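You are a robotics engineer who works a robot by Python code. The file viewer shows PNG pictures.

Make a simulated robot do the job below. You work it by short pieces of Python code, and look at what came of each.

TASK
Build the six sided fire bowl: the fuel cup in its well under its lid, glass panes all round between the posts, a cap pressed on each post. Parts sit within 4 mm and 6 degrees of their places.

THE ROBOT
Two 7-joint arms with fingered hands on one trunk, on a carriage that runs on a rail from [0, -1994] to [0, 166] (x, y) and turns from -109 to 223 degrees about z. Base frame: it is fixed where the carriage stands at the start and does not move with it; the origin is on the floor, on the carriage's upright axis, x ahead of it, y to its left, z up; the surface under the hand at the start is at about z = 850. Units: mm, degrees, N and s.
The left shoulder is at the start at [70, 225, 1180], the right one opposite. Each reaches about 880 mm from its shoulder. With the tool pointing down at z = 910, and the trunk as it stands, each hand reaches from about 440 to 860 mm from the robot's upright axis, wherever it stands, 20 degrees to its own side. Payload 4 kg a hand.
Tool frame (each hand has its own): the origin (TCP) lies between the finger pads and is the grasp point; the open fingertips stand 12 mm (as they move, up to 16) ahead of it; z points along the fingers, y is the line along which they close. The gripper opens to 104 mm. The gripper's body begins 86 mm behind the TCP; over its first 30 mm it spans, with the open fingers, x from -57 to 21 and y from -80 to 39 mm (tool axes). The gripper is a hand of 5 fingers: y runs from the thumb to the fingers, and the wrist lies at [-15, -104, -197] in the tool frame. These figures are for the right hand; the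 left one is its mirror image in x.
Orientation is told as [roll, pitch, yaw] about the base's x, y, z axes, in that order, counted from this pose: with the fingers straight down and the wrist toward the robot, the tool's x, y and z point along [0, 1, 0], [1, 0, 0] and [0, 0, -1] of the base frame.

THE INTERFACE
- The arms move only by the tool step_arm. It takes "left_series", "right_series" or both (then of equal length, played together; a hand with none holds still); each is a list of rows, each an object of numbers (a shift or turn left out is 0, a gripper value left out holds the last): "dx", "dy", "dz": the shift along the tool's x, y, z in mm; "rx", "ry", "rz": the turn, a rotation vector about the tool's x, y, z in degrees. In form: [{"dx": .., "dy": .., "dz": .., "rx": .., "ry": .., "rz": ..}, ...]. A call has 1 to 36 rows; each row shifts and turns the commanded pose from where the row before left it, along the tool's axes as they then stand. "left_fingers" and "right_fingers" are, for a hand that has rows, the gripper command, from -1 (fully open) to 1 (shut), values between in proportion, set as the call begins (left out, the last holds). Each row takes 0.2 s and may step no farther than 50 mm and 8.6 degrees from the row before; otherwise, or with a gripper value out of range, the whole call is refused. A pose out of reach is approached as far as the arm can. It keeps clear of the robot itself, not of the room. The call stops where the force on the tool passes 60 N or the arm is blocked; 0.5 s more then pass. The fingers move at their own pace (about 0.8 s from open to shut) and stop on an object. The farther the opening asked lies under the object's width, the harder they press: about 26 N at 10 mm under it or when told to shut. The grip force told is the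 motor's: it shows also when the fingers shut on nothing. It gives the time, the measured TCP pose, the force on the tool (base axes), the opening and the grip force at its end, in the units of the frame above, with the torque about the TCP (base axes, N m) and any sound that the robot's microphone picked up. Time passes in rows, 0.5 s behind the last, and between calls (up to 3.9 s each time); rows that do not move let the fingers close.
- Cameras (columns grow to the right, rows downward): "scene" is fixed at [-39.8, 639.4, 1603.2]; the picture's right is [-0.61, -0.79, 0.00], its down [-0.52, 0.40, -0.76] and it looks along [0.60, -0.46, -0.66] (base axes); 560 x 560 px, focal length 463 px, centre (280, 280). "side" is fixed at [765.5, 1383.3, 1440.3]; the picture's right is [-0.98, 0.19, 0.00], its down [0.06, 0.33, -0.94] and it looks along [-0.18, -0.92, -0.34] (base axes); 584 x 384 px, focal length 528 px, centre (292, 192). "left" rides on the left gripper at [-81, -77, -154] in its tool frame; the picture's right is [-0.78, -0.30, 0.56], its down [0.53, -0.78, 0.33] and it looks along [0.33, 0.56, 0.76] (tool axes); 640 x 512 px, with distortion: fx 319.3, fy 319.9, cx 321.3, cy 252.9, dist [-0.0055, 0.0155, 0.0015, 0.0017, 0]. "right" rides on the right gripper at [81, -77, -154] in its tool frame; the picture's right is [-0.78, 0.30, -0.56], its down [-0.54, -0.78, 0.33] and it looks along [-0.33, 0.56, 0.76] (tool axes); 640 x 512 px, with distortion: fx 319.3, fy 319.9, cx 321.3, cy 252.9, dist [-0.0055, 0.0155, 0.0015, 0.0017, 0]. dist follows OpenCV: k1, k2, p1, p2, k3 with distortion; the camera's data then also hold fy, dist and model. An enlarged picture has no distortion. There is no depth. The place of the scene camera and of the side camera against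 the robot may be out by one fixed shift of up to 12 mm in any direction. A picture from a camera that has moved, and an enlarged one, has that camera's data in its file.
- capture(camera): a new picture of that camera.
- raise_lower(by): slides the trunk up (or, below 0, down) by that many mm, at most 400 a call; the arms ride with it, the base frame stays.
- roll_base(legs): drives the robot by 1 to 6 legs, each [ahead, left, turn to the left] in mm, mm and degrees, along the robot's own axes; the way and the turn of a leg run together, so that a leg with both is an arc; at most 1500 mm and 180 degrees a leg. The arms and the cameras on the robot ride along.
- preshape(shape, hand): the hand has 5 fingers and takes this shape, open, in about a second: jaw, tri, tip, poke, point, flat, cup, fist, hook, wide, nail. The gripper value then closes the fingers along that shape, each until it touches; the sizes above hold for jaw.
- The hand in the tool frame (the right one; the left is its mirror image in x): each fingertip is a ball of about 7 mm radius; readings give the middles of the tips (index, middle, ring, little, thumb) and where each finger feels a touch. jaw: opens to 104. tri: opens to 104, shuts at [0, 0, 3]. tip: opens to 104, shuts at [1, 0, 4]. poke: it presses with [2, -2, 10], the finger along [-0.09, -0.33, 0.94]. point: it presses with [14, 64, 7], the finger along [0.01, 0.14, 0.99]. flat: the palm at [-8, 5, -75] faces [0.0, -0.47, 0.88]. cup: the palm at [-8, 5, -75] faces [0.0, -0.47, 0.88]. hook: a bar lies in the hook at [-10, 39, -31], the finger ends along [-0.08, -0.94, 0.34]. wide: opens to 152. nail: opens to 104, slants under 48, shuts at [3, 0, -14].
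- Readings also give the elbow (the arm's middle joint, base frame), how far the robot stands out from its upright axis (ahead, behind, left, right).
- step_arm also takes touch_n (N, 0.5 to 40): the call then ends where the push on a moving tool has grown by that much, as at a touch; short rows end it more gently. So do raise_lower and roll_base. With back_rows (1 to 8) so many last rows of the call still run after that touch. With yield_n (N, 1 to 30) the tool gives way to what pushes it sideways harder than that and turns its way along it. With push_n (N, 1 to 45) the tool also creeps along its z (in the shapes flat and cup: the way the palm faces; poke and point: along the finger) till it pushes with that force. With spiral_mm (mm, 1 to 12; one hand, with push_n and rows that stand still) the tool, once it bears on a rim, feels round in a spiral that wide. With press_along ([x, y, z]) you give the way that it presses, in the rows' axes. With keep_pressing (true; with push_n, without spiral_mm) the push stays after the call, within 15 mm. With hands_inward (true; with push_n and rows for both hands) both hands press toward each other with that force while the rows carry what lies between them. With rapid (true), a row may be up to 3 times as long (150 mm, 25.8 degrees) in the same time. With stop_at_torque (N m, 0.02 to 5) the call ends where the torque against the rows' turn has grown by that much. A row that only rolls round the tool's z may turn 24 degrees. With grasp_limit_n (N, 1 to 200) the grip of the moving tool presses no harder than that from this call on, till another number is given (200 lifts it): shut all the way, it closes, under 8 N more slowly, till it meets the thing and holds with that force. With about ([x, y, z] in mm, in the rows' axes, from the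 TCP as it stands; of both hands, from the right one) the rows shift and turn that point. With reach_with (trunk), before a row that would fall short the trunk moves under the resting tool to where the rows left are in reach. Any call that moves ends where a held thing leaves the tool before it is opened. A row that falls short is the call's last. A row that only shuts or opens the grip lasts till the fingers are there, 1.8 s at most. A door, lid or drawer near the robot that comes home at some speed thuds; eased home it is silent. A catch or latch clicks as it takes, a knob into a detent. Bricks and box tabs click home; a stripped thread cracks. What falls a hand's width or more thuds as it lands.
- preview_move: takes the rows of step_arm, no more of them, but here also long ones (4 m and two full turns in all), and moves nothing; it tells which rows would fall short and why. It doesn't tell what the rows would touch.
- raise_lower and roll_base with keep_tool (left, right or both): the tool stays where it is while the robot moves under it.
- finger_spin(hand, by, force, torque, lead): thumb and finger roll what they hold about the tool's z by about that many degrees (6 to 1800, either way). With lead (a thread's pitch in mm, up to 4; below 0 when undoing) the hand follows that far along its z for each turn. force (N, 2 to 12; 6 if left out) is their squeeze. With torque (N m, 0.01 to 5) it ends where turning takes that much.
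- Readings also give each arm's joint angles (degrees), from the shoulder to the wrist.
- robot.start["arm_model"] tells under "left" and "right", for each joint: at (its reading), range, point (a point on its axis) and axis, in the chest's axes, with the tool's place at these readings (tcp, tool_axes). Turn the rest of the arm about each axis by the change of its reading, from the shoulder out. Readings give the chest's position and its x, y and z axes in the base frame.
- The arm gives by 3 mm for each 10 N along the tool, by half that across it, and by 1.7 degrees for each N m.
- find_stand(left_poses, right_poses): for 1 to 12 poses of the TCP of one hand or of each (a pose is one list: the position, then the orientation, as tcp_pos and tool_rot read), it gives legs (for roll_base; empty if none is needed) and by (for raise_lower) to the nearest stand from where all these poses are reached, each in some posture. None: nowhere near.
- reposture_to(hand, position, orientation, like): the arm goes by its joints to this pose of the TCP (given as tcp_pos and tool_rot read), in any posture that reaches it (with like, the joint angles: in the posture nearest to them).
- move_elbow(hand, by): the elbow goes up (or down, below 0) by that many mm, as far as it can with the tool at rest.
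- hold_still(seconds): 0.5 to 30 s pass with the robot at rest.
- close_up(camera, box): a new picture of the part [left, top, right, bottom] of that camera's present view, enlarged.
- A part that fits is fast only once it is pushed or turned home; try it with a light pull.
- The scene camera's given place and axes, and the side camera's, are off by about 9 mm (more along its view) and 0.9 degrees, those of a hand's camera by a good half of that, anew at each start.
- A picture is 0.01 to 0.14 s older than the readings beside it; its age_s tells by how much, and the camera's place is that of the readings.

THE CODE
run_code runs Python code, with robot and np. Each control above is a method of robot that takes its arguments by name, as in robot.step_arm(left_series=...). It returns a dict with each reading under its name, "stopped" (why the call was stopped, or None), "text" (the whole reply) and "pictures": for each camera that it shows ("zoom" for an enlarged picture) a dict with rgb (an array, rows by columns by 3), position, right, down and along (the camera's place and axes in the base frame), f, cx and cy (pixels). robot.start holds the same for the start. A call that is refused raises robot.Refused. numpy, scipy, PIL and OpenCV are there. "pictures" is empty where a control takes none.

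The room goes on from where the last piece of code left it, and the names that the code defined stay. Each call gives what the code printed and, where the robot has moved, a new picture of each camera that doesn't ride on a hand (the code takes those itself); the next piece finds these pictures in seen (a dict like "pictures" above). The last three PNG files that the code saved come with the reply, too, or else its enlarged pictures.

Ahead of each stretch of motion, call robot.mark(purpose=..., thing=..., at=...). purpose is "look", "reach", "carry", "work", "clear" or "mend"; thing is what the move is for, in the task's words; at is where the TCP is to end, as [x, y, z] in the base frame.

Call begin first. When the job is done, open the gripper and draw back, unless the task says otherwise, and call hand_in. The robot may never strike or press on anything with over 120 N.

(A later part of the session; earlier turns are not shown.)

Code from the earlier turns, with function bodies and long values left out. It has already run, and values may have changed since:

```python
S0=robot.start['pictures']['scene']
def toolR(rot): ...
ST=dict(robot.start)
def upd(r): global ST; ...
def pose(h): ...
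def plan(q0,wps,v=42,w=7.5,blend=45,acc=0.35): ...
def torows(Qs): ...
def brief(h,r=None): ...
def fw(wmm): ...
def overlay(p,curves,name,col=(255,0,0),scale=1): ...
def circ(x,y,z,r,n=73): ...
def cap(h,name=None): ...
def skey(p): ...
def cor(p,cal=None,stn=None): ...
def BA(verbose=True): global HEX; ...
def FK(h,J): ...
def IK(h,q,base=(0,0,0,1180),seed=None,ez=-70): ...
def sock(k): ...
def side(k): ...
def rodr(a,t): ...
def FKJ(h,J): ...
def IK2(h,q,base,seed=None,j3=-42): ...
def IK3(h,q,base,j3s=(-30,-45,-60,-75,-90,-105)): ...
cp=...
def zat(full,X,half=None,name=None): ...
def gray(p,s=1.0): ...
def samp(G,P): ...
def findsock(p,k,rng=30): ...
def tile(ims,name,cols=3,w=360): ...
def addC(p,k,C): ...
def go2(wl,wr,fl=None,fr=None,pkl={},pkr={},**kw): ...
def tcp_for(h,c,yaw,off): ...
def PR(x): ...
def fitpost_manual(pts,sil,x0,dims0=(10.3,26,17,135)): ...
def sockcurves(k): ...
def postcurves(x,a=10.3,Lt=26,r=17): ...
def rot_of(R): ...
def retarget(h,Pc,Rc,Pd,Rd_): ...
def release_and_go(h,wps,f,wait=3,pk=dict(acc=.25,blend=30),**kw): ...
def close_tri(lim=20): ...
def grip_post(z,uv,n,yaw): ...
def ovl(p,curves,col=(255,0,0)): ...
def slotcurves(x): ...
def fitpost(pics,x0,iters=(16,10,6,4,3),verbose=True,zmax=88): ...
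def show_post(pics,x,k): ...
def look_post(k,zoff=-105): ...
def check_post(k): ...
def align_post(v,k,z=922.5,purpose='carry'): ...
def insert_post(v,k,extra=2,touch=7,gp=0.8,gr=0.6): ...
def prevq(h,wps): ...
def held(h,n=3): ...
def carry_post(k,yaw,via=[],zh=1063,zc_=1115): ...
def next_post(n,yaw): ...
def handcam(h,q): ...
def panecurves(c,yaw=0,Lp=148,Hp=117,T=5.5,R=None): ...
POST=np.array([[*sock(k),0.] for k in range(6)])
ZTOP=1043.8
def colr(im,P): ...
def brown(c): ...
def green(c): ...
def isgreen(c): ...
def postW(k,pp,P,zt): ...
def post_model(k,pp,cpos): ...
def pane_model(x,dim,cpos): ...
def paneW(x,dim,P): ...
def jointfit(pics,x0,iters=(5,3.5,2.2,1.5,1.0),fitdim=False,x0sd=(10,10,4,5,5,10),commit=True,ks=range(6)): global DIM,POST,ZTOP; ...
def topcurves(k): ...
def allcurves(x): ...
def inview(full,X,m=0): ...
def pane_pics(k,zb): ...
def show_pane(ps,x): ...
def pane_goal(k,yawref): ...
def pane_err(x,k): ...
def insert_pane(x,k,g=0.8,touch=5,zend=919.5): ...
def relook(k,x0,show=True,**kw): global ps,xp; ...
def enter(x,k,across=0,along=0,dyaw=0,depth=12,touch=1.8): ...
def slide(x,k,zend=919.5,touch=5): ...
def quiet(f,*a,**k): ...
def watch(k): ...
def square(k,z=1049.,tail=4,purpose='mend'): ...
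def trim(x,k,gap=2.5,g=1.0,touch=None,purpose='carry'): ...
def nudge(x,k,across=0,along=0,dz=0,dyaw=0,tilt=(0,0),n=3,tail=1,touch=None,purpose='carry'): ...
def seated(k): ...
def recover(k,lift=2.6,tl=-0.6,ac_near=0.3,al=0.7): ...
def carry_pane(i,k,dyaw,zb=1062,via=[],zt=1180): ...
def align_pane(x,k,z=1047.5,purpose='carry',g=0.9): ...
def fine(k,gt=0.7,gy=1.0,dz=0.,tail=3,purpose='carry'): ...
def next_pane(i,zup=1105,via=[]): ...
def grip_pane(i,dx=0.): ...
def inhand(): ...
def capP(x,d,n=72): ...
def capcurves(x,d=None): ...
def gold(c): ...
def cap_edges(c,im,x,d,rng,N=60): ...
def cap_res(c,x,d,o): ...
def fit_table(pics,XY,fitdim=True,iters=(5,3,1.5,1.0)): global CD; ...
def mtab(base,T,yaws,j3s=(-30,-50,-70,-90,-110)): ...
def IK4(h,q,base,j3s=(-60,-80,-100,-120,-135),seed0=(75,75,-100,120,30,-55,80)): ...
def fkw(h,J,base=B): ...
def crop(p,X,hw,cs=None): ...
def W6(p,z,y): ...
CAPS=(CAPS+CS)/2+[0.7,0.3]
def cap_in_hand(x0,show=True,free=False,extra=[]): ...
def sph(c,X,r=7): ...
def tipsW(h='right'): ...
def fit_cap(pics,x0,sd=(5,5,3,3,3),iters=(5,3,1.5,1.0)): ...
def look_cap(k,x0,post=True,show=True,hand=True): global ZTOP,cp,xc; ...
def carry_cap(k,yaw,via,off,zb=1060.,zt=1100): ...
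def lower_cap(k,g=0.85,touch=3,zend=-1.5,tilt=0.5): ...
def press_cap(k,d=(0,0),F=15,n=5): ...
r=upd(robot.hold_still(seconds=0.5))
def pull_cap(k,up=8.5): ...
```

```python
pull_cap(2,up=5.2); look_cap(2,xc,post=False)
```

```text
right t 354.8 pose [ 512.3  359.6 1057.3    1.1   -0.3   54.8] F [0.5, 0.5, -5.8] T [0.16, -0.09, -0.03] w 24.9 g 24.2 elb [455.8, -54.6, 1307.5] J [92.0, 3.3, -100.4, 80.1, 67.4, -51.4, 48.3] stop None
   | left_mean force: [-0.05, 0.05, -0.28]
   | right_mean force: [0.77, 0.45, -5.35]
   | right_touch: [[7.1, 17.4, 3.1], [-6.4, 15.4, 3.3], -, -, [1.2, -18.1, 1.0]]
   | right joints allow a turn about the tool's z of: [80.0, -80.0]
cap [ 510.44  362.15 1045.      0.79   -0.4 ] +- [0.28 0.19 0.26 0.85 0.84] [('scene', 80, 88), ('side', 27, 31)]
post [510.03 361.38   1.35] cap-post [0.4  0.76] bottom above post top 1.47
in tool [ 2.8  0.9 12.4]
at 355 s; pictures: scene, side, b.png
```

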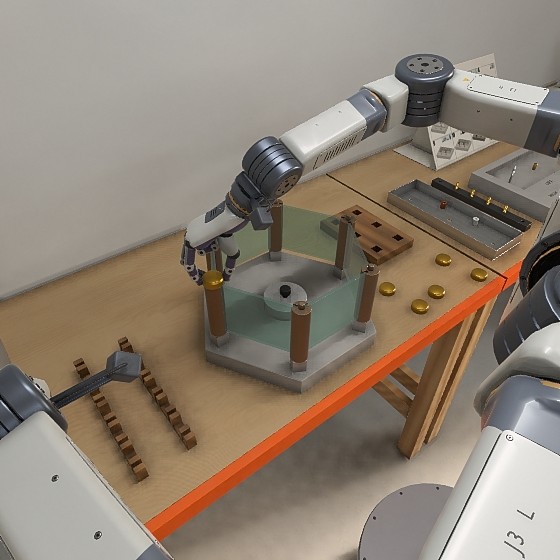

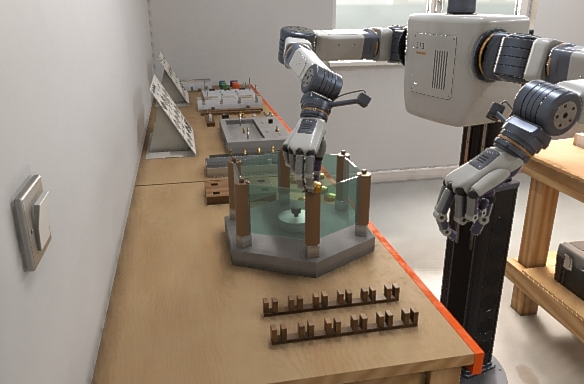

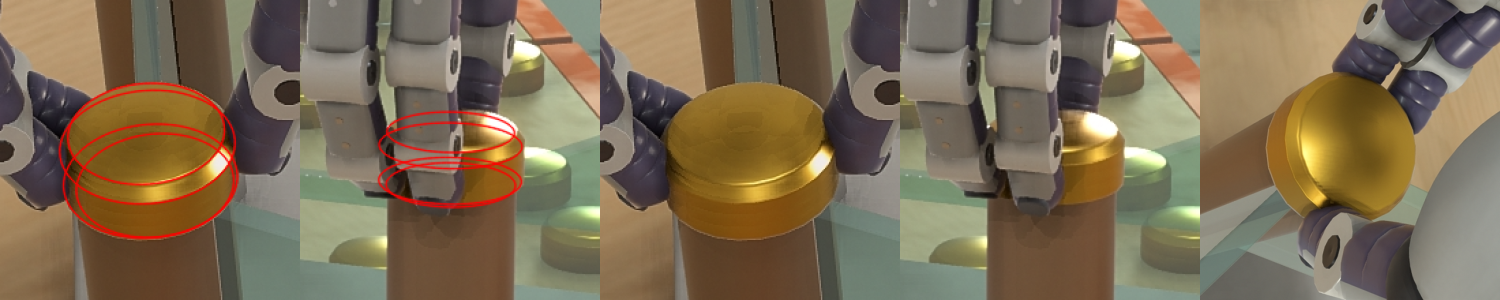

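```python
def next_cap(i,yaw,via,zup=1100,zg=862.3):
    q=pose('right'); F=ST['right_mean force'][2]; q0=q.copy(); q0[2]-=0.5*F; t=tcp_for('right',CAPS[i],yaw,(0.8,-0.3))
    wps=[[q[0],q[1],zup,0,0,q[5],22]]+via+[[*t,955,0,0,yaw,36],[*t,zg,0,0,yaw,15]]
    if not prevq('right',wps): return False
    q1=q0.copy(); q1[2]=q[2]-0.7
    rows=torows(np.array([q0,q1]))+[{'dx':0}]+torows(plan(q1,wps,acc=.25,blend=40))+[{'dx':0}]*2; assert len(rows)<=36,len(rows)
    robot.mark(purpose='reach',thing='cap',at=[float(t[0]),float(t[1]),float(zg)])
    r=upd(robot.step_arm(right_series=rows,right_fingers=fw(52))); brief('right',r); check_pick(i); return True
def check_pick(i,extra=[]):
    q=pose('right'); print('cap in tool (fixed cams)',(toolR(q[3:]).T@(np.r_[CAPS[i],850]-q[:3])).round(1),'tips z',tipsW()[:,2].round(1))
    s=zat(S0,np.r_[CAPS[i],865],24); return cap_in_hand([*CAPS[i],851,0,0],extra=[ovl(s,[sph(cor(s),X) for X in tipsW()]+capcurves(np.r_[CAPS[i],850,0,0]))]+extra)
next_cap(1,25,[[510,-20,1110,0,0,35,42],[470,-200,1020,0,0,25,42]])
```

```text
['every row is in reach']
right t 361.0 pose [ 424.9 -248.5  865.5   -0.2    0.4   24.8] F [0.0, 0.1, 0.3] T [0.02, -0.01, -0.02] w 52.9 g 0.1 elb [180.6, -478.9, 1285.6] J [86.4, 97.5, -138.0, 122.0, 7.8, -21.6, 69.5] stop None
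   | left_mean force: [-0.4, -0.09, -0.22]
   | right_mean force: [-0.11, -0.14, -0.1]
   | right joints allow a turn about the tool's z of: [120.0, -10.0]
cap in tool (fixed cams) [ 1.9 -1.7 15.5] tips z [861.2 861.8 863. ]
cap [ 423.3 -245.3  850.9    0.     0. ] +- [0.3 0.1 0.5 0.  0. ] inl 88 109 in tool [ 3.6  0.  14.6]
at 361 s; pictures: scene, side, b.png
```

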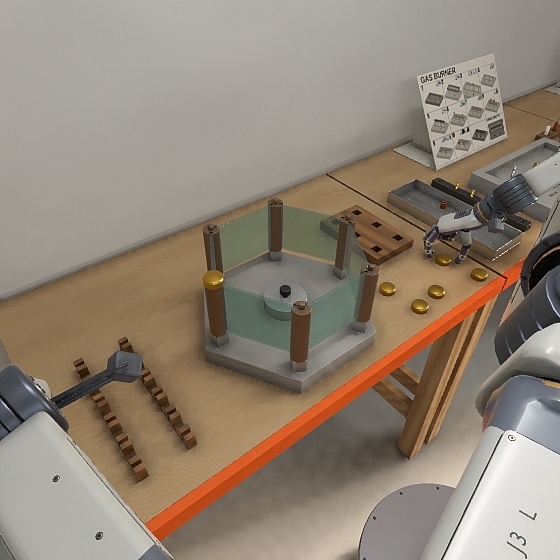

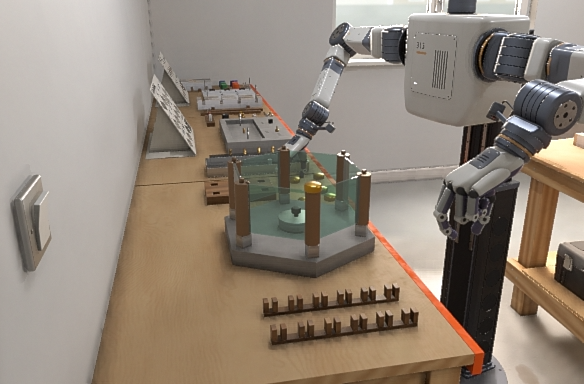

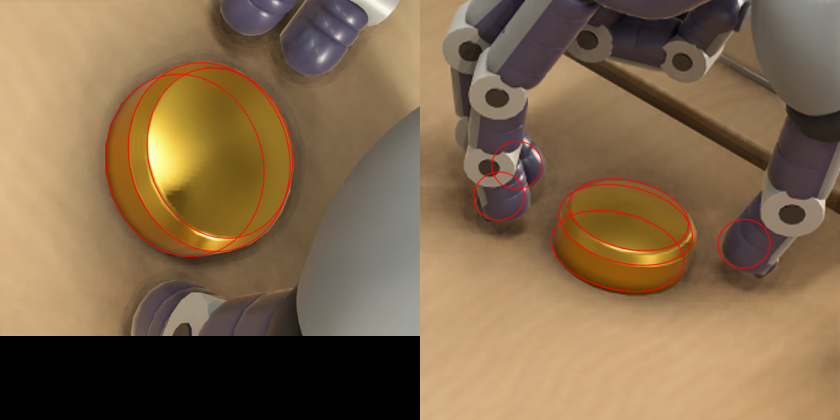

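```python
def settle_grip(i,d):
    if np.abs(d).max()>0.01:
        r=upd(robot.step_arm(right_series=[dict(dx=d[0]*f,dy=d[1]*f,dz=d[2]*f) for f in(.6,.4)])); brief('right',r)
    r=upd(robot.step_arm(right_series=[{'dx':0}]*5,right_fingers=1,grasp_limit_n=24)); brief('right',r); return check_pick(i)
settle_grip(1,(1.1,-1.5,3.4))
```

```text
right t 361.9 pose [ 421.8 -249.6  862.2   -0.1    0.2   24.8] F [0.3, 0.2, 0.6] T [0.05, -0.01, -0.02] w 53.2 g 0.2 elb [185.4, -475.5, 1288.1] J [84.4, 96.8, -137.4, 121.6, 3.5, -21.3, 73.9] stop None
   | right_touch: [[12.8, 34.9, 12.3], -, -, -, -]
   | right joints allow a turn about the tool's z of: [120.0, -10.0]
right t 364.3 pose [ 421.6 -249.5  862.3   -0.1    0.3   24.8] F [0.5, -0.5, 2.2] T [0.06, -0.01, 0.0] w 26.0 g 24.1 elb [185.4, -475.5, 1288.1] J [84.4, 96.9, -137.4, 121.6, 3.6, -21.3, 73.8] stop None
   | left_mean force: [-0.01, 0.06, 0.05]
   | right_mean force: [0.72, 0.26, 2.11]
   | right_touch: [[9.1, 18.9, 4.1], [-7.0, 15.3, 2.6], -, -, [1.2, -16.5, 2.1]]
   | right joints allow a turn about the tool's z of: [120.0, -10.0]
cap in tool (fixed cams) [ 1.4  1.6 12.3] tips z [858.3 859.3 858.4]
cap [ 421.5 -245.1  854.5   -0.     0. ] +- [0.3 0.2 0.5 0.  0. ] inl 68 96 in tool [4.1 1.8 7.8]
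at 364 s; pictures: scene, side, b.png
```

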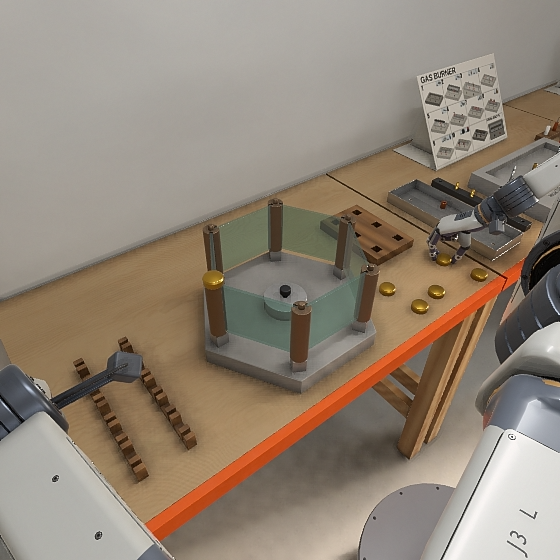

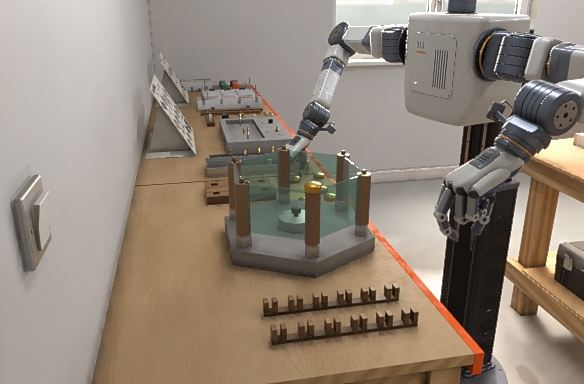

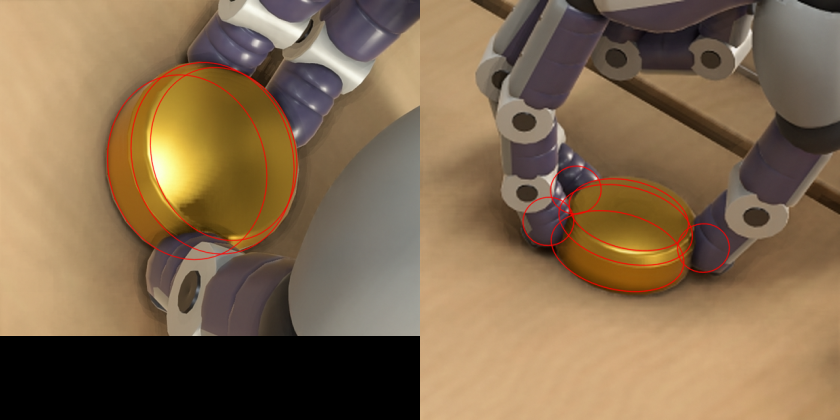

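```python
x0=carry_cap(1,25,[[470,-200,1010,0,0,25,36],[560,-40,1110,0,0,25,42]],(2.8,0.5,11))
if x0 is not None: look_cap(1,x0)
```

```text
['every row is in reach']
right t 370.0 pose [ 651.6  276.7 1069.9   -0.3   -0.2   25.1] F [0.0, -0.2, -0.4] T [0.01, 0.04, -0.02] w 25.2 g 23.9 elb [459.7, -84.0, 1267.0] J [84.8, 8.7, -87.3, 68.9, 54.2, -67.3, 56.2] stop None
   | left_mean force: [0.17, -0.2, -0.03]
   | right_mean force: [0.4, 0.11, -0.62]
   | right_touch: [[8.0, 18.5, 3.2], [-6.7, 14.9, 2.8], -, -, [0.1, -17.4, 0.7]]
   | right joints allow a turn about the tool's z of: [70.0, -80.0]
cap [ 651.55  279.53 1058.24   -2.62   -0.61] +- [0.26 0.24 0.19 0.75 0.71] [('scene', 74, 80), ('side', 36, 50)]
post [652.49 279.02  -0.26] cap-post [-0.94  0.51] bottom above post top 14.7
in tool [ 2.6  1.1 11.7]
at 370 s; pictures: scene, side, b.png
```

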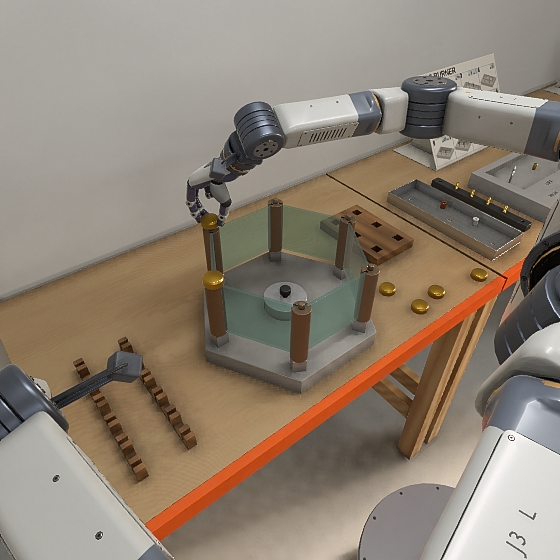

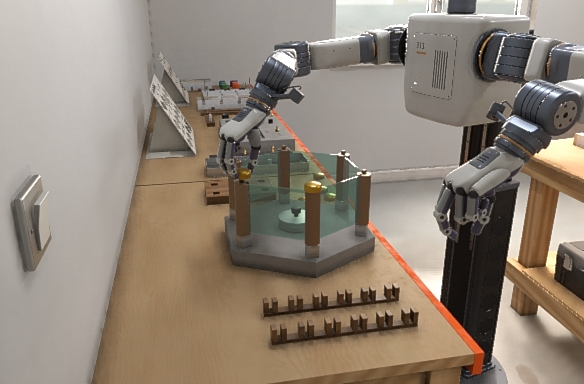

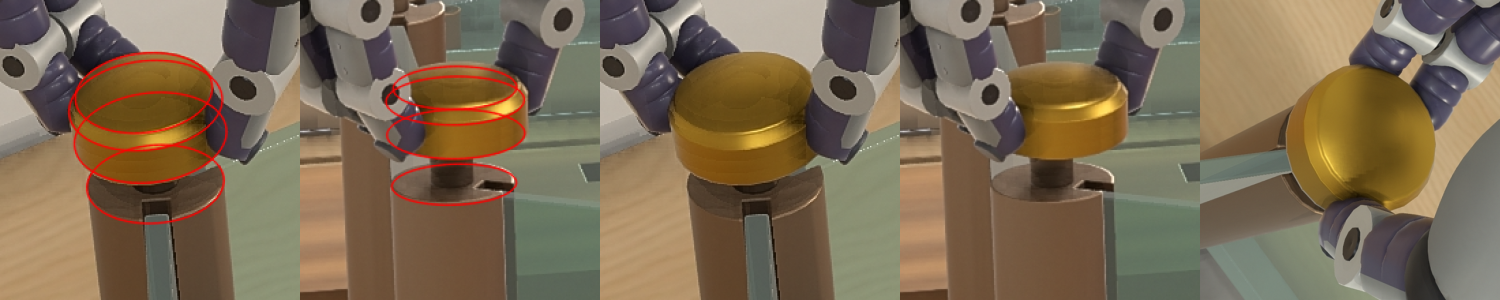

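```python
def set_cap(k,**kw):
    x0=lower_cap(k,**kw); look_cap(k,x0,post=False)
    if xc[2]-ZTOP>3.5: print('NOT DOWN'); return False
    press_cap(k,d=-0.5*(xc[:2]-POST[k,:2]),F=14,n=4); z1=quiet(look_cap,k,xc,post=False,show=False)[2]; F=ST['right_force'][2]
    pull_cap(k,up=0.68*F+3.3); look_cap(k,xc,post=False); print('pressed z',round(z1-ZTOP,2),'pull',ST['right_mean force']); return True
set_cap(1,tilt=0.4)
```

```text
right t 372.8 pose [ 653.1  278.8 1055.9    0.7   -0.5   25.2] F [0.0, -1.3, -0.6] T [0.09, -0.09, -0.01] w 24.7 g 24.1 elb [458.5, -82.3, 1258.6] J [83.2, 8.9, -87.2, 68.5, 53.1, -65.5, 56.5] stop stopped in row 10 (right hand): the force on the tool changed by as much as was asked; the commanded pose now lies on the row's line, as far along as the tool got
   | right_touch: [[8.3, 18.3, 3.5], [-7.1, 15.2, 2.9], -, -, [0.3, -16.9, 0.9]]
   | right joints allow a turn about the tool's z of: [70.0, -80.0]
   | heard: snap
   | stopped in row 10 (right hand): the force on the tool changed by as much as was asked; the commanded pose now lies on the row's line, as far along as the tool got
None ['heard: snap']
cap [ 653.04  280.47 1044.39   -0.73   -0.12] +- [0.28 0.22 0.21 0.72 0.72] [('scene', 75, 81), ('side', 36, 48)]
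post [652.49 279.02  -0.26] cap-post [0.56 1.44] bottom above post top 0.86
in tool [ 1.4  0.6 11.5]
right t 373.9 pose [ 652.5  276.5 1054.7    1.    -1.1   25.2] F [0.9, -1.2, 12.4] T [0.11, -0.13, 0.04] w 25.2 g 23.9 elb [459.2, -86.5, 1257.7] J [82.7, 9.1, -87.0, 68.6, 52.5, -64.8, 56.6] stop None
   | left_mean force: [0.07, -0.38, 0.13]
   | right_mean force: [1.19, -0.64, 11.38]
   | right_touch: [[7.0, 18.0, 3.2], [-7.2, 15.3, 4.0], -, -, [0.6, -17.5, 0.8]]
   | right joints allow a turn about the tool's z of: [70.0, -80.0]
right t 375.2 pose [ 651.2  276.9 1055.6    0.9   -0.8   25.3] F [1.8, 1.1, -1.6] T [0.1, -0.19, 0.02] w 24.6 g 24.0 elb [461.0, -89.9, 1259.3] J [82.9, 9.4, -86.8, 69.5, 52.4, -65.5, 56.8] stop None
   | left_mean force: [0.13, 0.03, -0.07]
   | right_mean force: [2.27, 0.19, -1.43]
   | right_touch: [[6.4, 18.0, 2.8], [-7.0, 14.7, 2.9], -, -, [0.0, -16.6, 0.1]]
   | right joints allow a turn about the tool's z of: [70.0, -80.0]
cap [ 652.43  280.01 1044.36    0.54   -0.98] +- [0.24 0.22 0.19 0.67 0.67] [('scene', 75, 82), ('side', 39, 51)]
post [652.49 279.02  -0.26] cap-post [-0.06  0.99] bottom above post top 0.83
in tool [ 2.1  2.3 11.3]
pressed z 0.89 pull [2.27, 0.19, -1.43]
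at 375 s; pictures: scene, side, b.png
```

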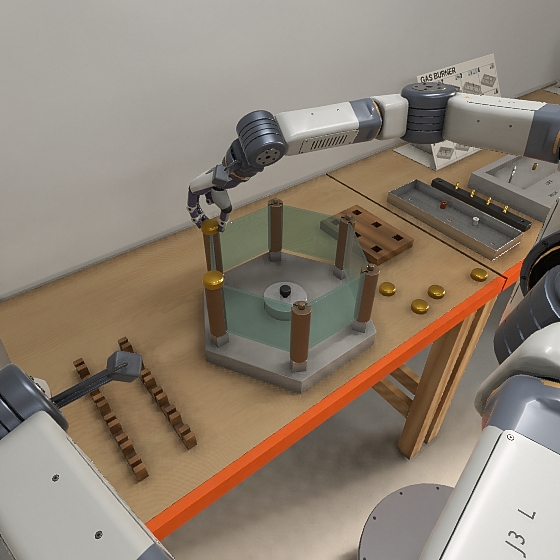

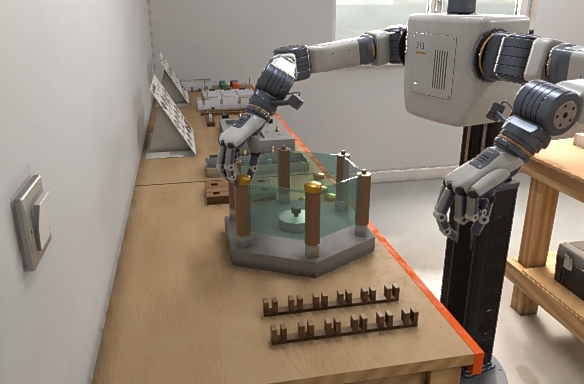

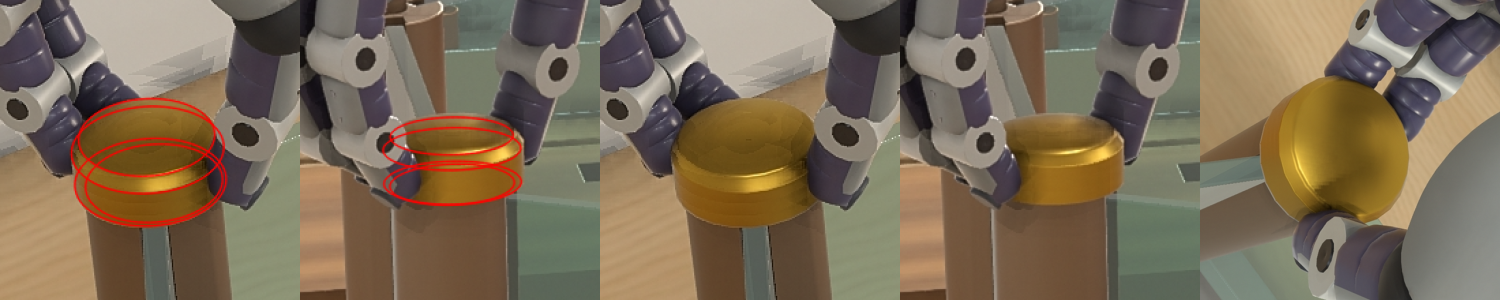

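```python
r=upd(robot.step_arm(right_series=[{'dz':-2.6}]+[{'dx':0}]*3)); brief('right',r); look_cap(1,xc,post=False,show=False); tile([cp[1]['rgb']],'b.png',cols=1,w=300)
```

```text
right t 376.1 pose [ 652.9  277.6 1057.7    0.9   -0.7   25.4] F [1.3, -0.6, -7.2] T [0.09, -0.14, 0.05] w 24.0 g 24.0 elb [460.9, -90.0, 1259.2] J [83.0, 9.3, -86.7, 69.3, 52.6, -65.6, 56.6] stop None
   | left_mean force: [-0.09, 0.16, -0.24]
   | right_mean force: [0.94, 0.26, -6.43]
   | right_touch: [[7.4, 18.2, 3.0], [-6.8, 15.3, 3.5], -, -, [-0.1, -17.0, -0.1]]
   | right joints allow a turn about the tool's z of: [70.0, -80.0]
cap [ 652.91  280.15 1045.03    0.28   -0.67] +- [0.25 0.22 0.2  0.7  0.67] [('scene', 75, 82), ('side', 39, 51)]
post [652.49 279.02  -0.26] cap-post [0.43 1.13] bottom above post top 1.5
in tool [ 2.1  1.  12.7]
at 376 s; pictures: scene, side, b.png
```

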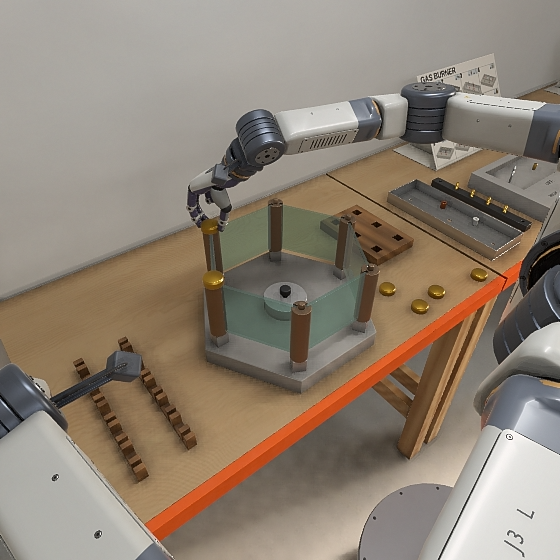

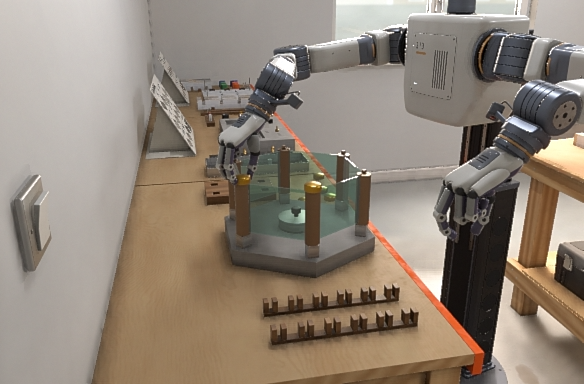

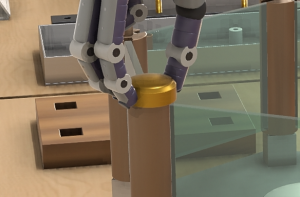

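```python
next_cap(2,20,[[550,-40,1110,0,0,22,42],[430,-230,1010,0,0,20,42]],zg=861.8)
```

```text
['every row is in reach']
right t 382.6 pose [ 329.  -269.1  864.8   -0.1    0.3   19.8] F [-0.2, 0.0, 0.4] T [-0.01, 0.0, 0.04] w 53.0 g 0.1 elb [73.8, -477.3, 1287.7] J [87.9, 115.4, -147.8, 129.7, -7.0, -21.7, 71.3] stop None
   | left_mean force: [0.46, -0.33, 0.18]
   | right_mean force: [-0.24, -0.39, 0.05]
   | right joints allow a turn about the tool's z of: [0.0, -270.0]
cap in tool (fixed cams) [-1.5  3.4 14.8] tips z [860.9 860.9 861.9]
cap [ 333.  -267.4  851.4    0.     0. ] +- [0.3 0.2 0.5 0.  0. ] inl 92 110 in tool [ 0.2  4.4 13.4]
at 383 s; pictures: scene, side, b.png
```

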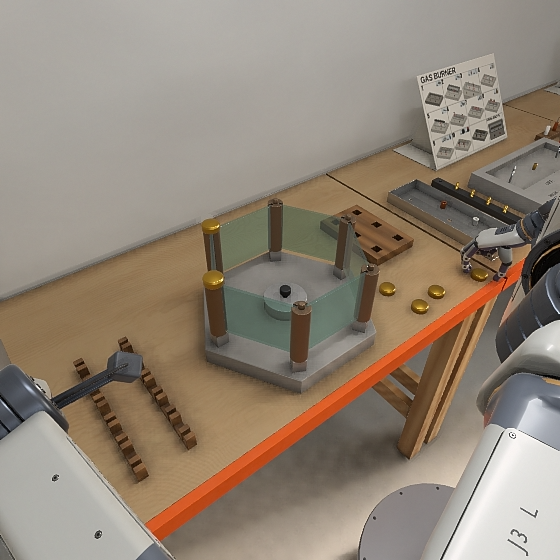

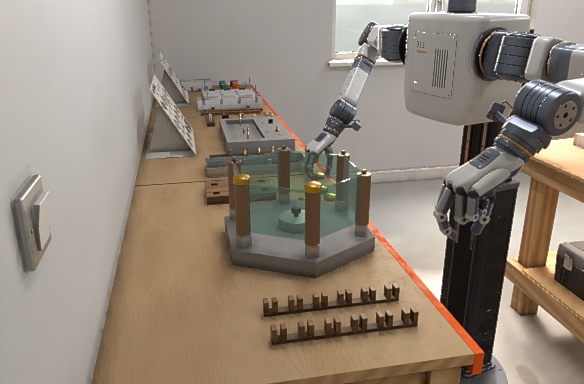

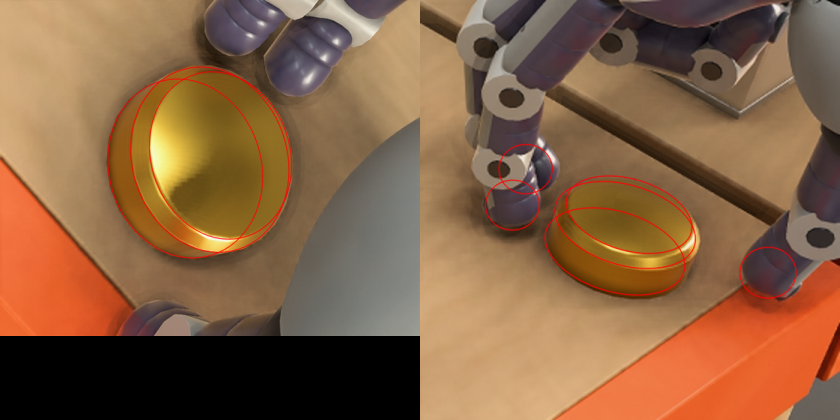

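```python
settle_grip(2,(-1.8,2.6,2.2))
```

```text
right t 383.3 pose [ 331.7 -271.4  863.2    0.     0.3   19.8] F [-0.4, 0.4, 0.0] T [-0.01, -0.02, 0.03] w 53.0 g 0.0 elb [83.3, -478.6, 1287.9] J [87.2, 114.0, -147.7, 129.0, -9.5, -21.7, 74.7] stop None
   | right_touch: [[13.3, 34.8, 11.4], -, -, -, -]
   | right joints allow a turn about the tool's z of: [0.0, -270.0]
right t 385.6 pose [ 331.8 -271.6  862.9    0.     0.3   19.8] F [-0.3, 0.2, -1.1] T [0.02, -0.01, 0.03] w 27.6 g 17.2 elb [83.3, -478.6, 1287.9] J [87.2, 114.0, -147.7, 129.0, -9.5, -21.7, 74.7] stop None
   | left_mean force: [0.06, -0.05, 0.12]
   | right_mean force: [-0.01, 0.13, 0.46]
   | right_touch: [[8.8, 17.3, 3.3], [-5.3, 14.8, 2.8], -, -, [0.4, -18.4, 0.7]]
   | right joints allow a turn about the tool's z of: [0.0, -270.0]
cap in tool (fixed cams) [ 1.8  1.6 12.9] tips z [858.8 860.5 860.2]
cap [ 330.  -267.8  853.1   -0.     0. ] +- [0.3 0.2 0.5 0.  0. ] inl 77 98 in tool [ 4.2 -0.3  9.8]
at 386 s; pictures: scene, side, b.png
```

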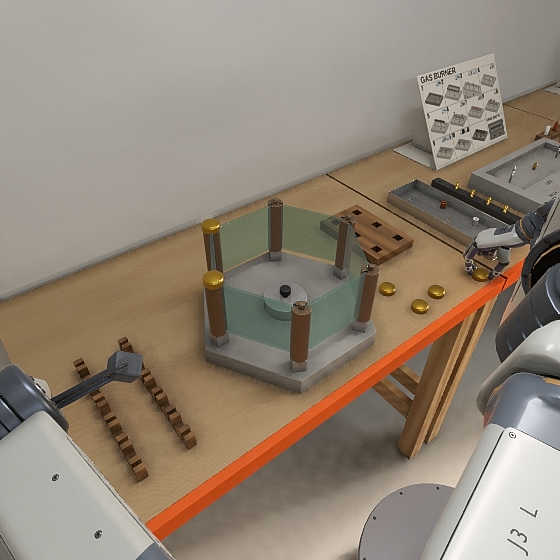

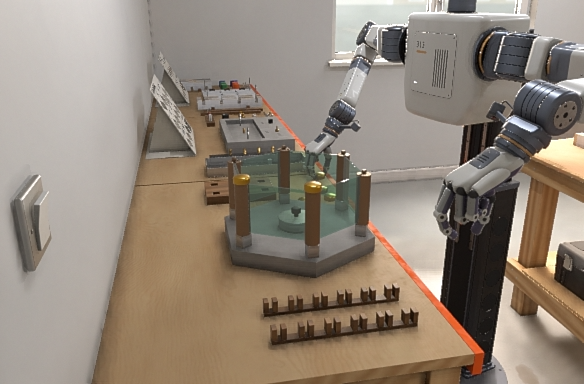

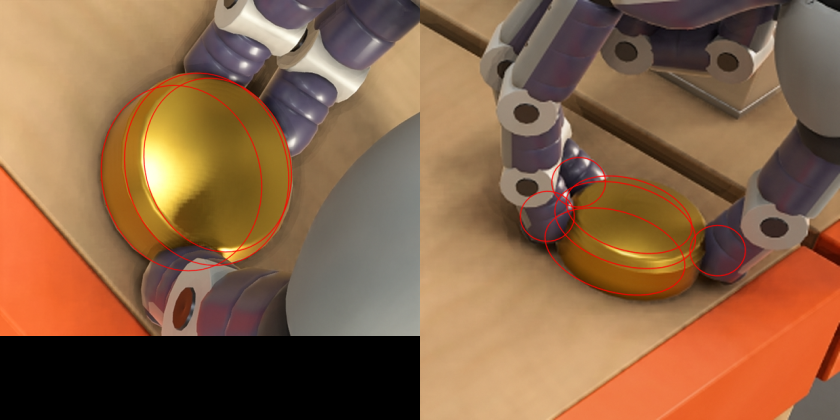

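```python
r=upd(robot.hold_still(seconds=0.8)); brief('right',r); check_pick(2)
```

```text
right t 386.4 pose [ 331.9 -271.6  862.9    0.     0.3   19.8] F [0.1, 0.0, 0.8] T [0.01, -0.04, 0.01] w 27.6 g 16.4 elb [83.3, -478.6, 1287.9] J [87.2, 114.0, -147.7, 129.0, -9.5, -21.7, 74.7] stop None
   | left_mean force: [0.22, 0.05, 0.39]
   | right_mean force: [0.01, 0.0, -0.11]
   | right_touch: [[9.7, 16.6, 2.9], [-5.4, 13.4, 3.1], -, -, [1.0, -17.7, 1.3]]
cap in tool (fixed cams) [ 1.8  1.5 12.9] tips z [858.8 860.5 860.2]
cap [ 330.  -267.8  853.1   -0.     0. ] +- [0.3 0.2 0.5 0.  0. ] inl 78 98 in tool [ 4.2 -0.4  9.8]
at 386 s; pictures: scene, side, b.png
```

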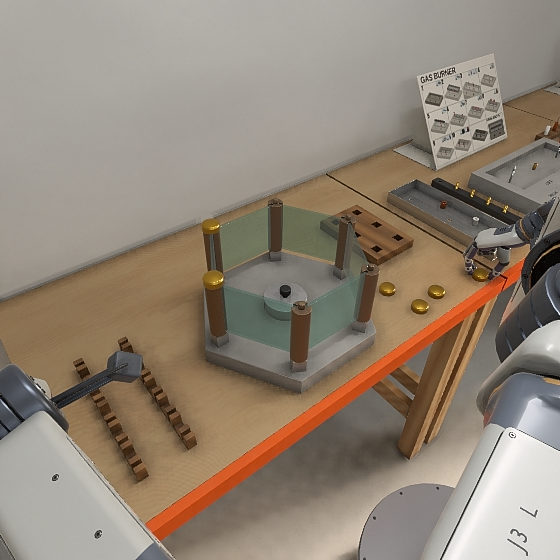

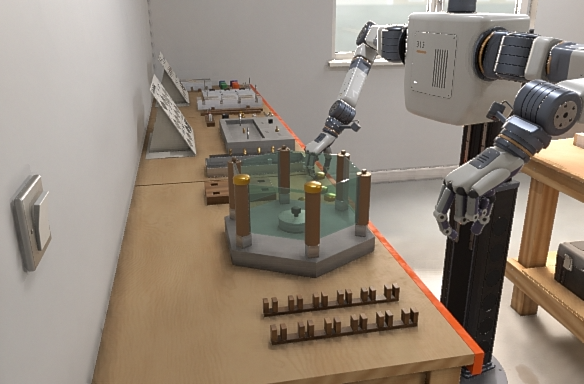

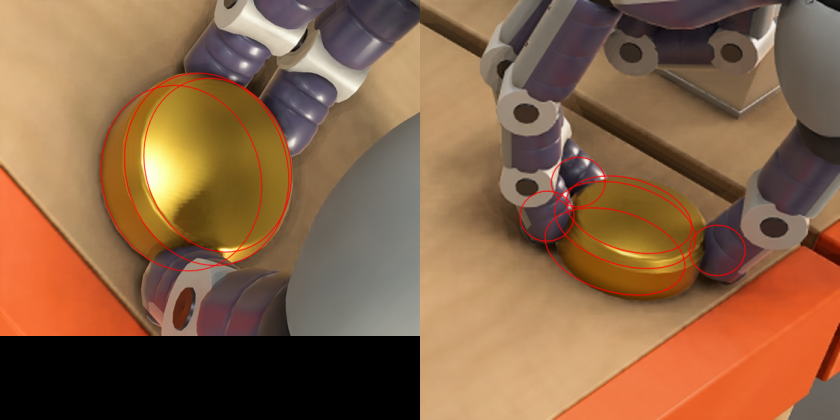

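```python
x0=carry_cap(0,5,[[430,-235,1000,0,0,18,36],[585,-70,1108,0,0,10,42]],(3.0,-1.2,12.6))
if x0 is not None: look_cap(0,x0)
```

```text
['every row is in reach']
right t 391.7 pose [ 655.7  112.2 1069.7    0.     0.     5. ] F [0.4, -0.5, -0.4] T [0.02, 0.03, 0.01] w 25.8 g 19.1 elb [453.6, -213.6, 1234.9] J [76.8, 30.4, -77.0, 92.5, 44.1, -83.7, 70.1] stop None
   | left_mean force: [0.07, -0.24, -0.01]
   | right_mean force: [-0.05, -0.18, -0.41]
   | right_touch: [[7.1, 16.5, 3.1], [-5.6, 14.1, 3.5], -, -, [-0.2, -17.4, 1.4]]
   | right joints allow a turn about the tool's z of: [110.0, -140.0]
cap [ 654.71  115.61 1058.48   -0.95    1.08] +- [0.24 0.35 0.17 0.55 0.67] [('scene', 55, 74), ('side', 65, 77)]
post [653.6  113.61   1.42] cap-post [1.12 2.  ] bottom above post top 14.95
in tool [ 3.5 -0.7 11.2]
at 392 s; pictures: scene, side, b.png
```

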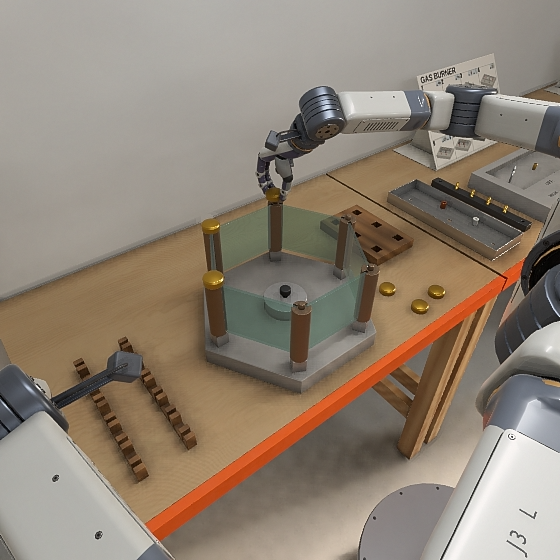

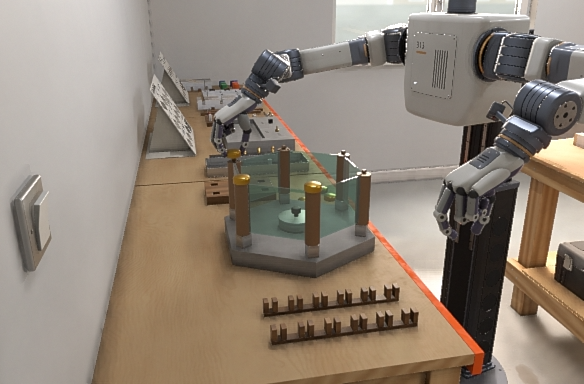

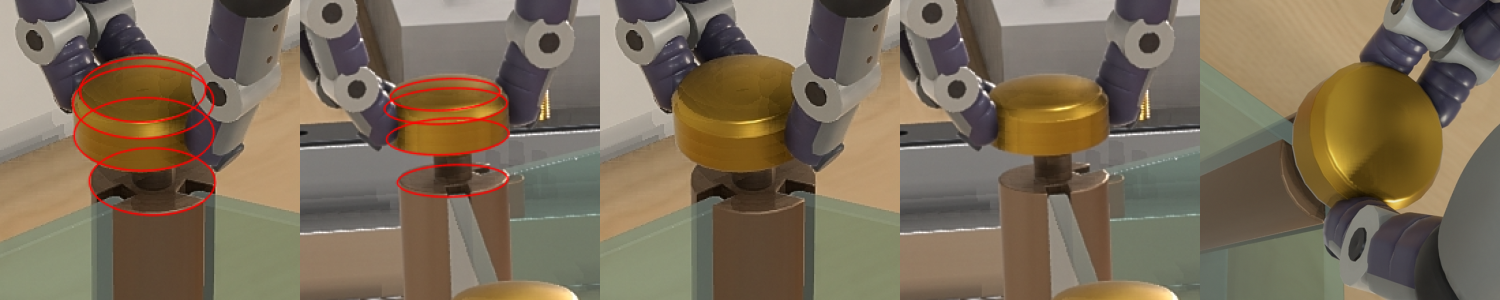

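```python
def set_cap(k,**kw):
    x0=lower_cap(k,**kw); look_cap(k,x0,post=False)
    if xc[2]-ZTOP>3.0: print('NOT DOWN'); return False
    press_cap(k,d=-0.4*(xc[:2]-POST[k,:2]-[0.2,0.7]),F=14,n=4); z1=quiet(look_cap,k,xc,post=False,show=False)[2]; F=ST['right_force'][2]
    pull_cap(k,up=0.68*F+4.9); look_cap(k,xc,post=False); print('pressed z',round(z1-ZTOP,2),'pull',ST['right_mean force']); return True
set_cap(0,g=0.65,tilt=0.3)
```

```text
right t 394.6 pose [ 656.   110.8 1055.8    0.3   -0.4    5. ] F [-0.6, -1.2, -1.2] T [0.04, -0.03, -0.06] w 24.6 g 21.5 elb [447.7, -214.6, 1226.9] J [75.2, 30.8, -77.3, 92.8, 42.4, -82.2, 70.9] stop stopped in row 10 (right hand): the force on the tool changed by as much as was asked; the commanded pose now lies on the row's line, as far along as the tool got
   | right_touch: [[8.6, 16.1, 2.6], [-5.6, 13.0, 3.9], -, -, [0.6, -17.8, 1.1]]
   | right joints allow a turn about the tool's z of: [110.0, -140.0]
   | heard: snap
   | stopped in row 10 (right hand): the force on the tool changed by as much as was asked; the commanded pose now lies on the row's line, as far along as the tool got
None ['heard: snap']
cap [ 654.21  114.1  1044.42    1.75    1.24] +- [0.23 0.38 0.18 0.52 0.67] [('scene', 50, 70), ('side', 64, 76)]
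post [653.6  113.61   1.42] cap-post [0.62 0.5 ] bottom above post top 0.89
in tool [ 3.4 -1.6 11.4]
right t 395.8 pose [ 653.1  111.8 1054.7    0.6   -0.9    5. ] F [-0.6, -1.7, 12.7] T [0.02, 0.02, -0.03] w 25.9 g 24.5 elb [454.2, -218.7, 1225.6] J [74.7, 30.8, -77.3, 92.8, 41.7, -81.8, 71.2] stop None
   | left_mean force: [0.15, -0.02, 0.19]
   | right_mean force: [-0.74, -1.25, 11.7]
   | right_touch: [[8.7, 15.9, 3.8], [-6.2, 12.4, 2.7], -, -, [0.1, -17.5, 2.3]]
   | right joints allow a turn about the tool's z of: [110.0, -140.0]
right t 397.1 pose [ 655.7  110.5 1057.7    0.1   -0.2    4.9] F [-0.6, 0.8, -4.8] T [0.01, 0.02, -0.01] w 25.5 g 24.0 elb [451.2, -216.3, 1226.6] J [75.1, 30.6, -76.9, 92.8, 42.5, -82.8, 70.6] stop None
   | left_mean force: [-0.1, -0.19, 0.12]
   | right_mean force: [0.01, 0.26, -5.8]
   | right_touch: [[9.2, 16.9, 3.4], [-5.9, 13.8, 5.8], -, -, [-0.7, -17.5, 0.3]]
   | right joints allow a turn about the tool's z of: [110.0, -140.0]
cap [ 654.23  114.39 1045.85    1.31    1.34] +- [0.25 0.35 0.18 0.51 0.69] [('scene', 55, 74), ('side', 64, 73)]
post [653.6  113.61   1.42] cap-post [0.63 0.78] bottom above post top 2.32
in tool [ 4.  -1.2 11.9]
pressed z 0.72 pull [0.01, 0.26, -5.8]
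at 397 s; pictures: scene, side, b.png
```

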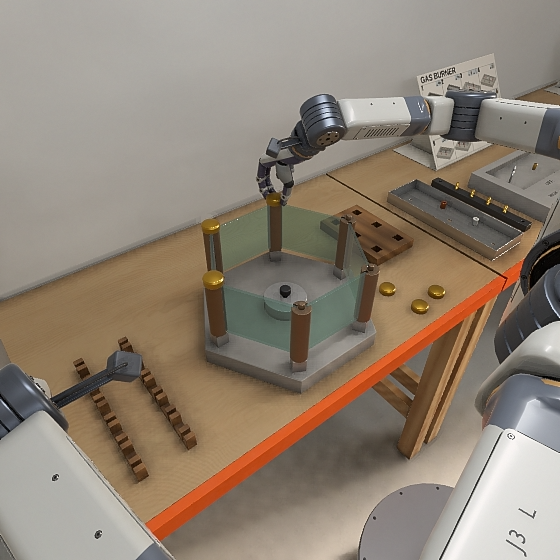

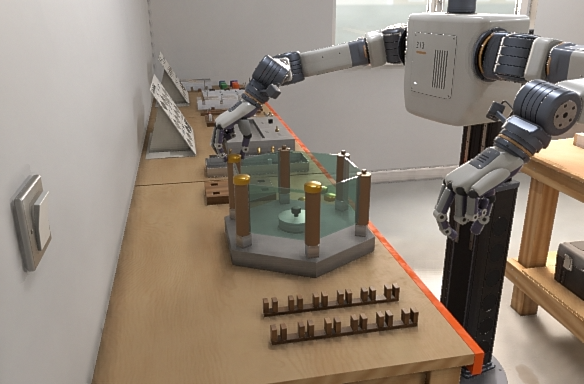

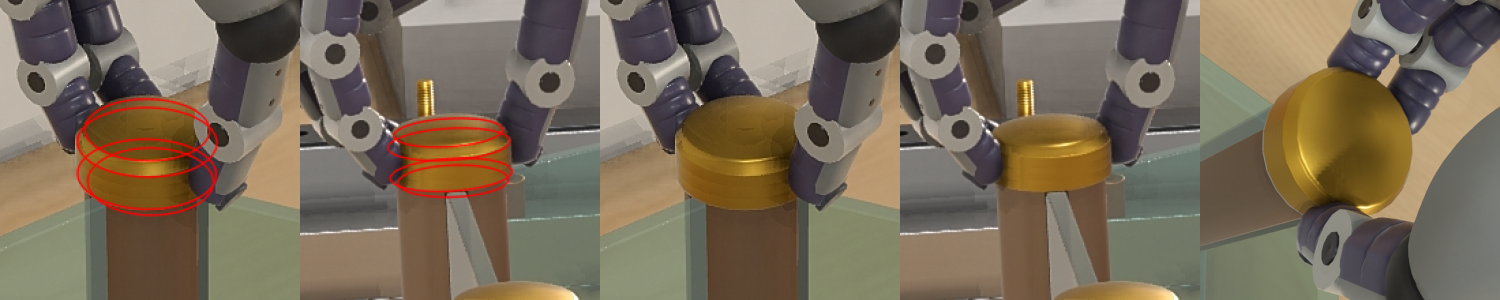

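```python
r=upd(robot.step_arm(right_series=[{'dz':2.6},{'dz':2.2},{'dx':0},{'dx':0}])); brief('right',r); look_cap(0,xc-[0,0,1.5,0,0],post=False,show=False)
if xc[2]-ZTOP<1.4: next_cap(4,30,[[560,-60,1105,0,0,15,42],[450,-135,1010,0,0,28,42]],zg=860.8)
```

```text
right t 398.4 pose [ 654.8  111.7 1054.7    0.1   -0.3    4.9] F [-0.6, -0.8, 0.9] T [0.0, -0.05, 0.08] w 25.6 g 23.8 elb [452.1, -215.2, 1226.9] J [74.9, 30.5, -77.0, 92.6, 42.2, -82.6, 70.6] stop None
   | left_mean force: [-0.1, 0.1, 0.35]
   | right_mean force: [-0.27, -0.44, 0.64]
   | right_touch: [[8.1, 17.4, 3.9], [-5.7, 13.0, 3.4], -, -, [1.1, -18.6, 0.9]]
   | right joints allow a turn about the tool's z of: [110.0, -140.0]
cap [ 654.08  114.77 1044.33    1.46    1.35] +- [0.24 0.37 0.18 0.52 0.68] [('scene', 47, 72), ('side', 67, 77)]
post [653.6  113.61   1.42] cap-post [0.48 1.16] bottom above post top 0.8
in tool [ 3.1 -0.5 10.4]
['right hand would fall short: row 4 (row 4: joint 4 at its end (1 is at the shoulder); short by 66.0 mm and 2.0 degrees; another posture of the arm reaches the last pose; with reach_with the robot looks for a place from which the rows are in reach)']
at 398 s; pictures: scene, side, 1619_zoom.png, 1620_zoom.png
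```

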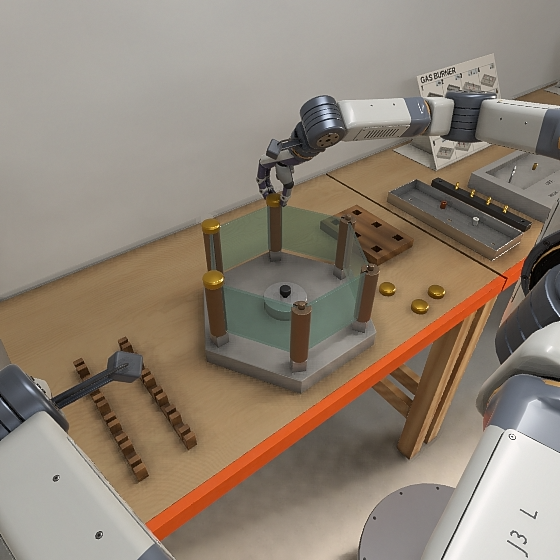

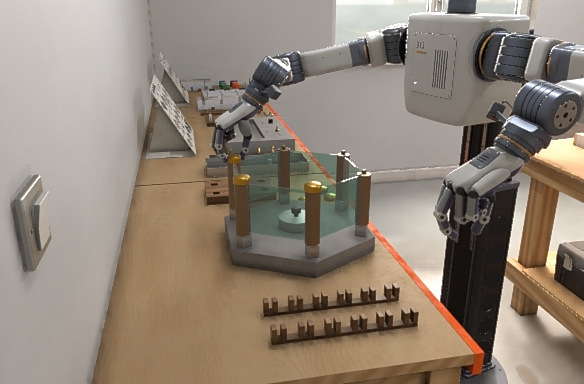

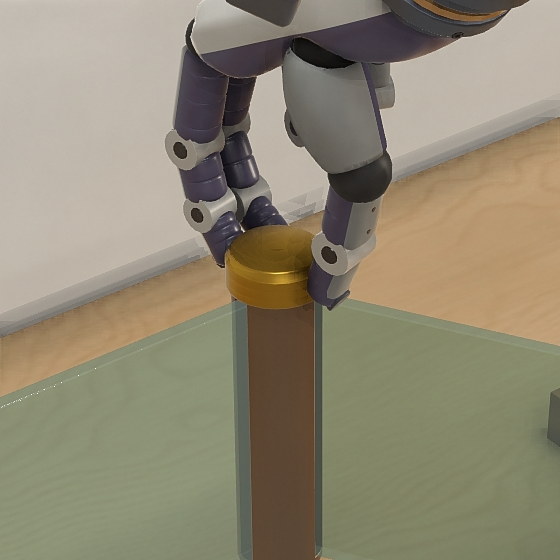

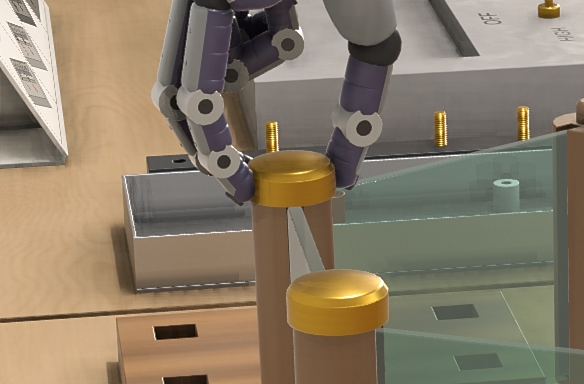

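```python
TT=[('c4',[*CAPS[4],861]),('c4h',[*CAPS[4],905]),('c4hh',[*CAPS[4],955]),('c5',[*CAPS[5],861]),('c5h',[*CAPS[5],905]),('c5hh',[*CAPS[5],955]),('c3h',[*CAPS[3],955]),('c3hh',[*CAPS[3],1095]),('k3',[*sock(3),1055]),('k3h',[*sock(3),1100]),('k4',[*sock(4),1055]),('k4h',[*sock(4),1100]),('k5',[*sock(5),1055]),('mid',[430,20,1100])]
yaws=[-15,0,15,30,45]; print(yaws)
for name,p in TT: print(name,[[int(IK4('right',[*p,0,0,y],(1,58,15,z))[1]) for y in yaws] for z in(1300,1380,1440)])
```

```text
[-15, 0, 15, 30, 45]
c4 [[10, 10, 11, 13, 16], [25, 25, 25, 27, 30], [36, 36, 37, 39, 41]]
c4h [[3, 3, 4, 7, 10], [17, 16, 17, 19, 22], [28, 28, 28, 30, 33]]
c4hh [[-3, -3, -2, 0, 3], [8, 8, 9, 11, 14], [18, 18, 19, 21, 24]]
c5 [[12, 11, 11, 11, 13], [26, 25, 25, 26, 27], [37, 37, 37, 37, 39]]
c5h [[5, 4, 3, 4, 7], [18, 17, 17, 18, 19], [29, 28, 28, 29, 30]]
c5hh [[-1, -3, -3, -2, 0], [10, 8, 8, 9, 11], [20, 19, 19, 19, 21]]
c3h [[10, 8, 8, 10, 13], [20, 18, 18, 20, 22], [28, 27, 27, 29, 31]]
c3hh [[2, 0, 0, 1, 5], [5, 3, 3, 4, 8], [10, 8, 8, 10, 13]]
k3 [[7, 12, 19, 26, 30], [4, 9, 16, 26, 31], [6, 10, 18, 28, 32]]
k3h [[11, 16, 20, 25, 30], [5, 10, 17, 26, 31], [5, 9, 17, 26, 32]]
k4 [[15, 11, 8, 6, 6], [16, 16, 13, 11, 11], [12, 16, 19, 17, 17]]
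k4h [[15, 11, 7, 5, 5], [14, 13, 10, 8, 8], [15, 17, 14, 12, 12]]
k5 [[23, 20, 19, 20, 22], [26, 24, 23, 24, 26], [26, 30, 29, 29, 32]]
mid [[8, 5, 4, 4, 6], [11, 8, 6, 7, 9], [15, 13, 11, 11, 13]]
at 398 s; pictures: none, as the robot has not moved
```

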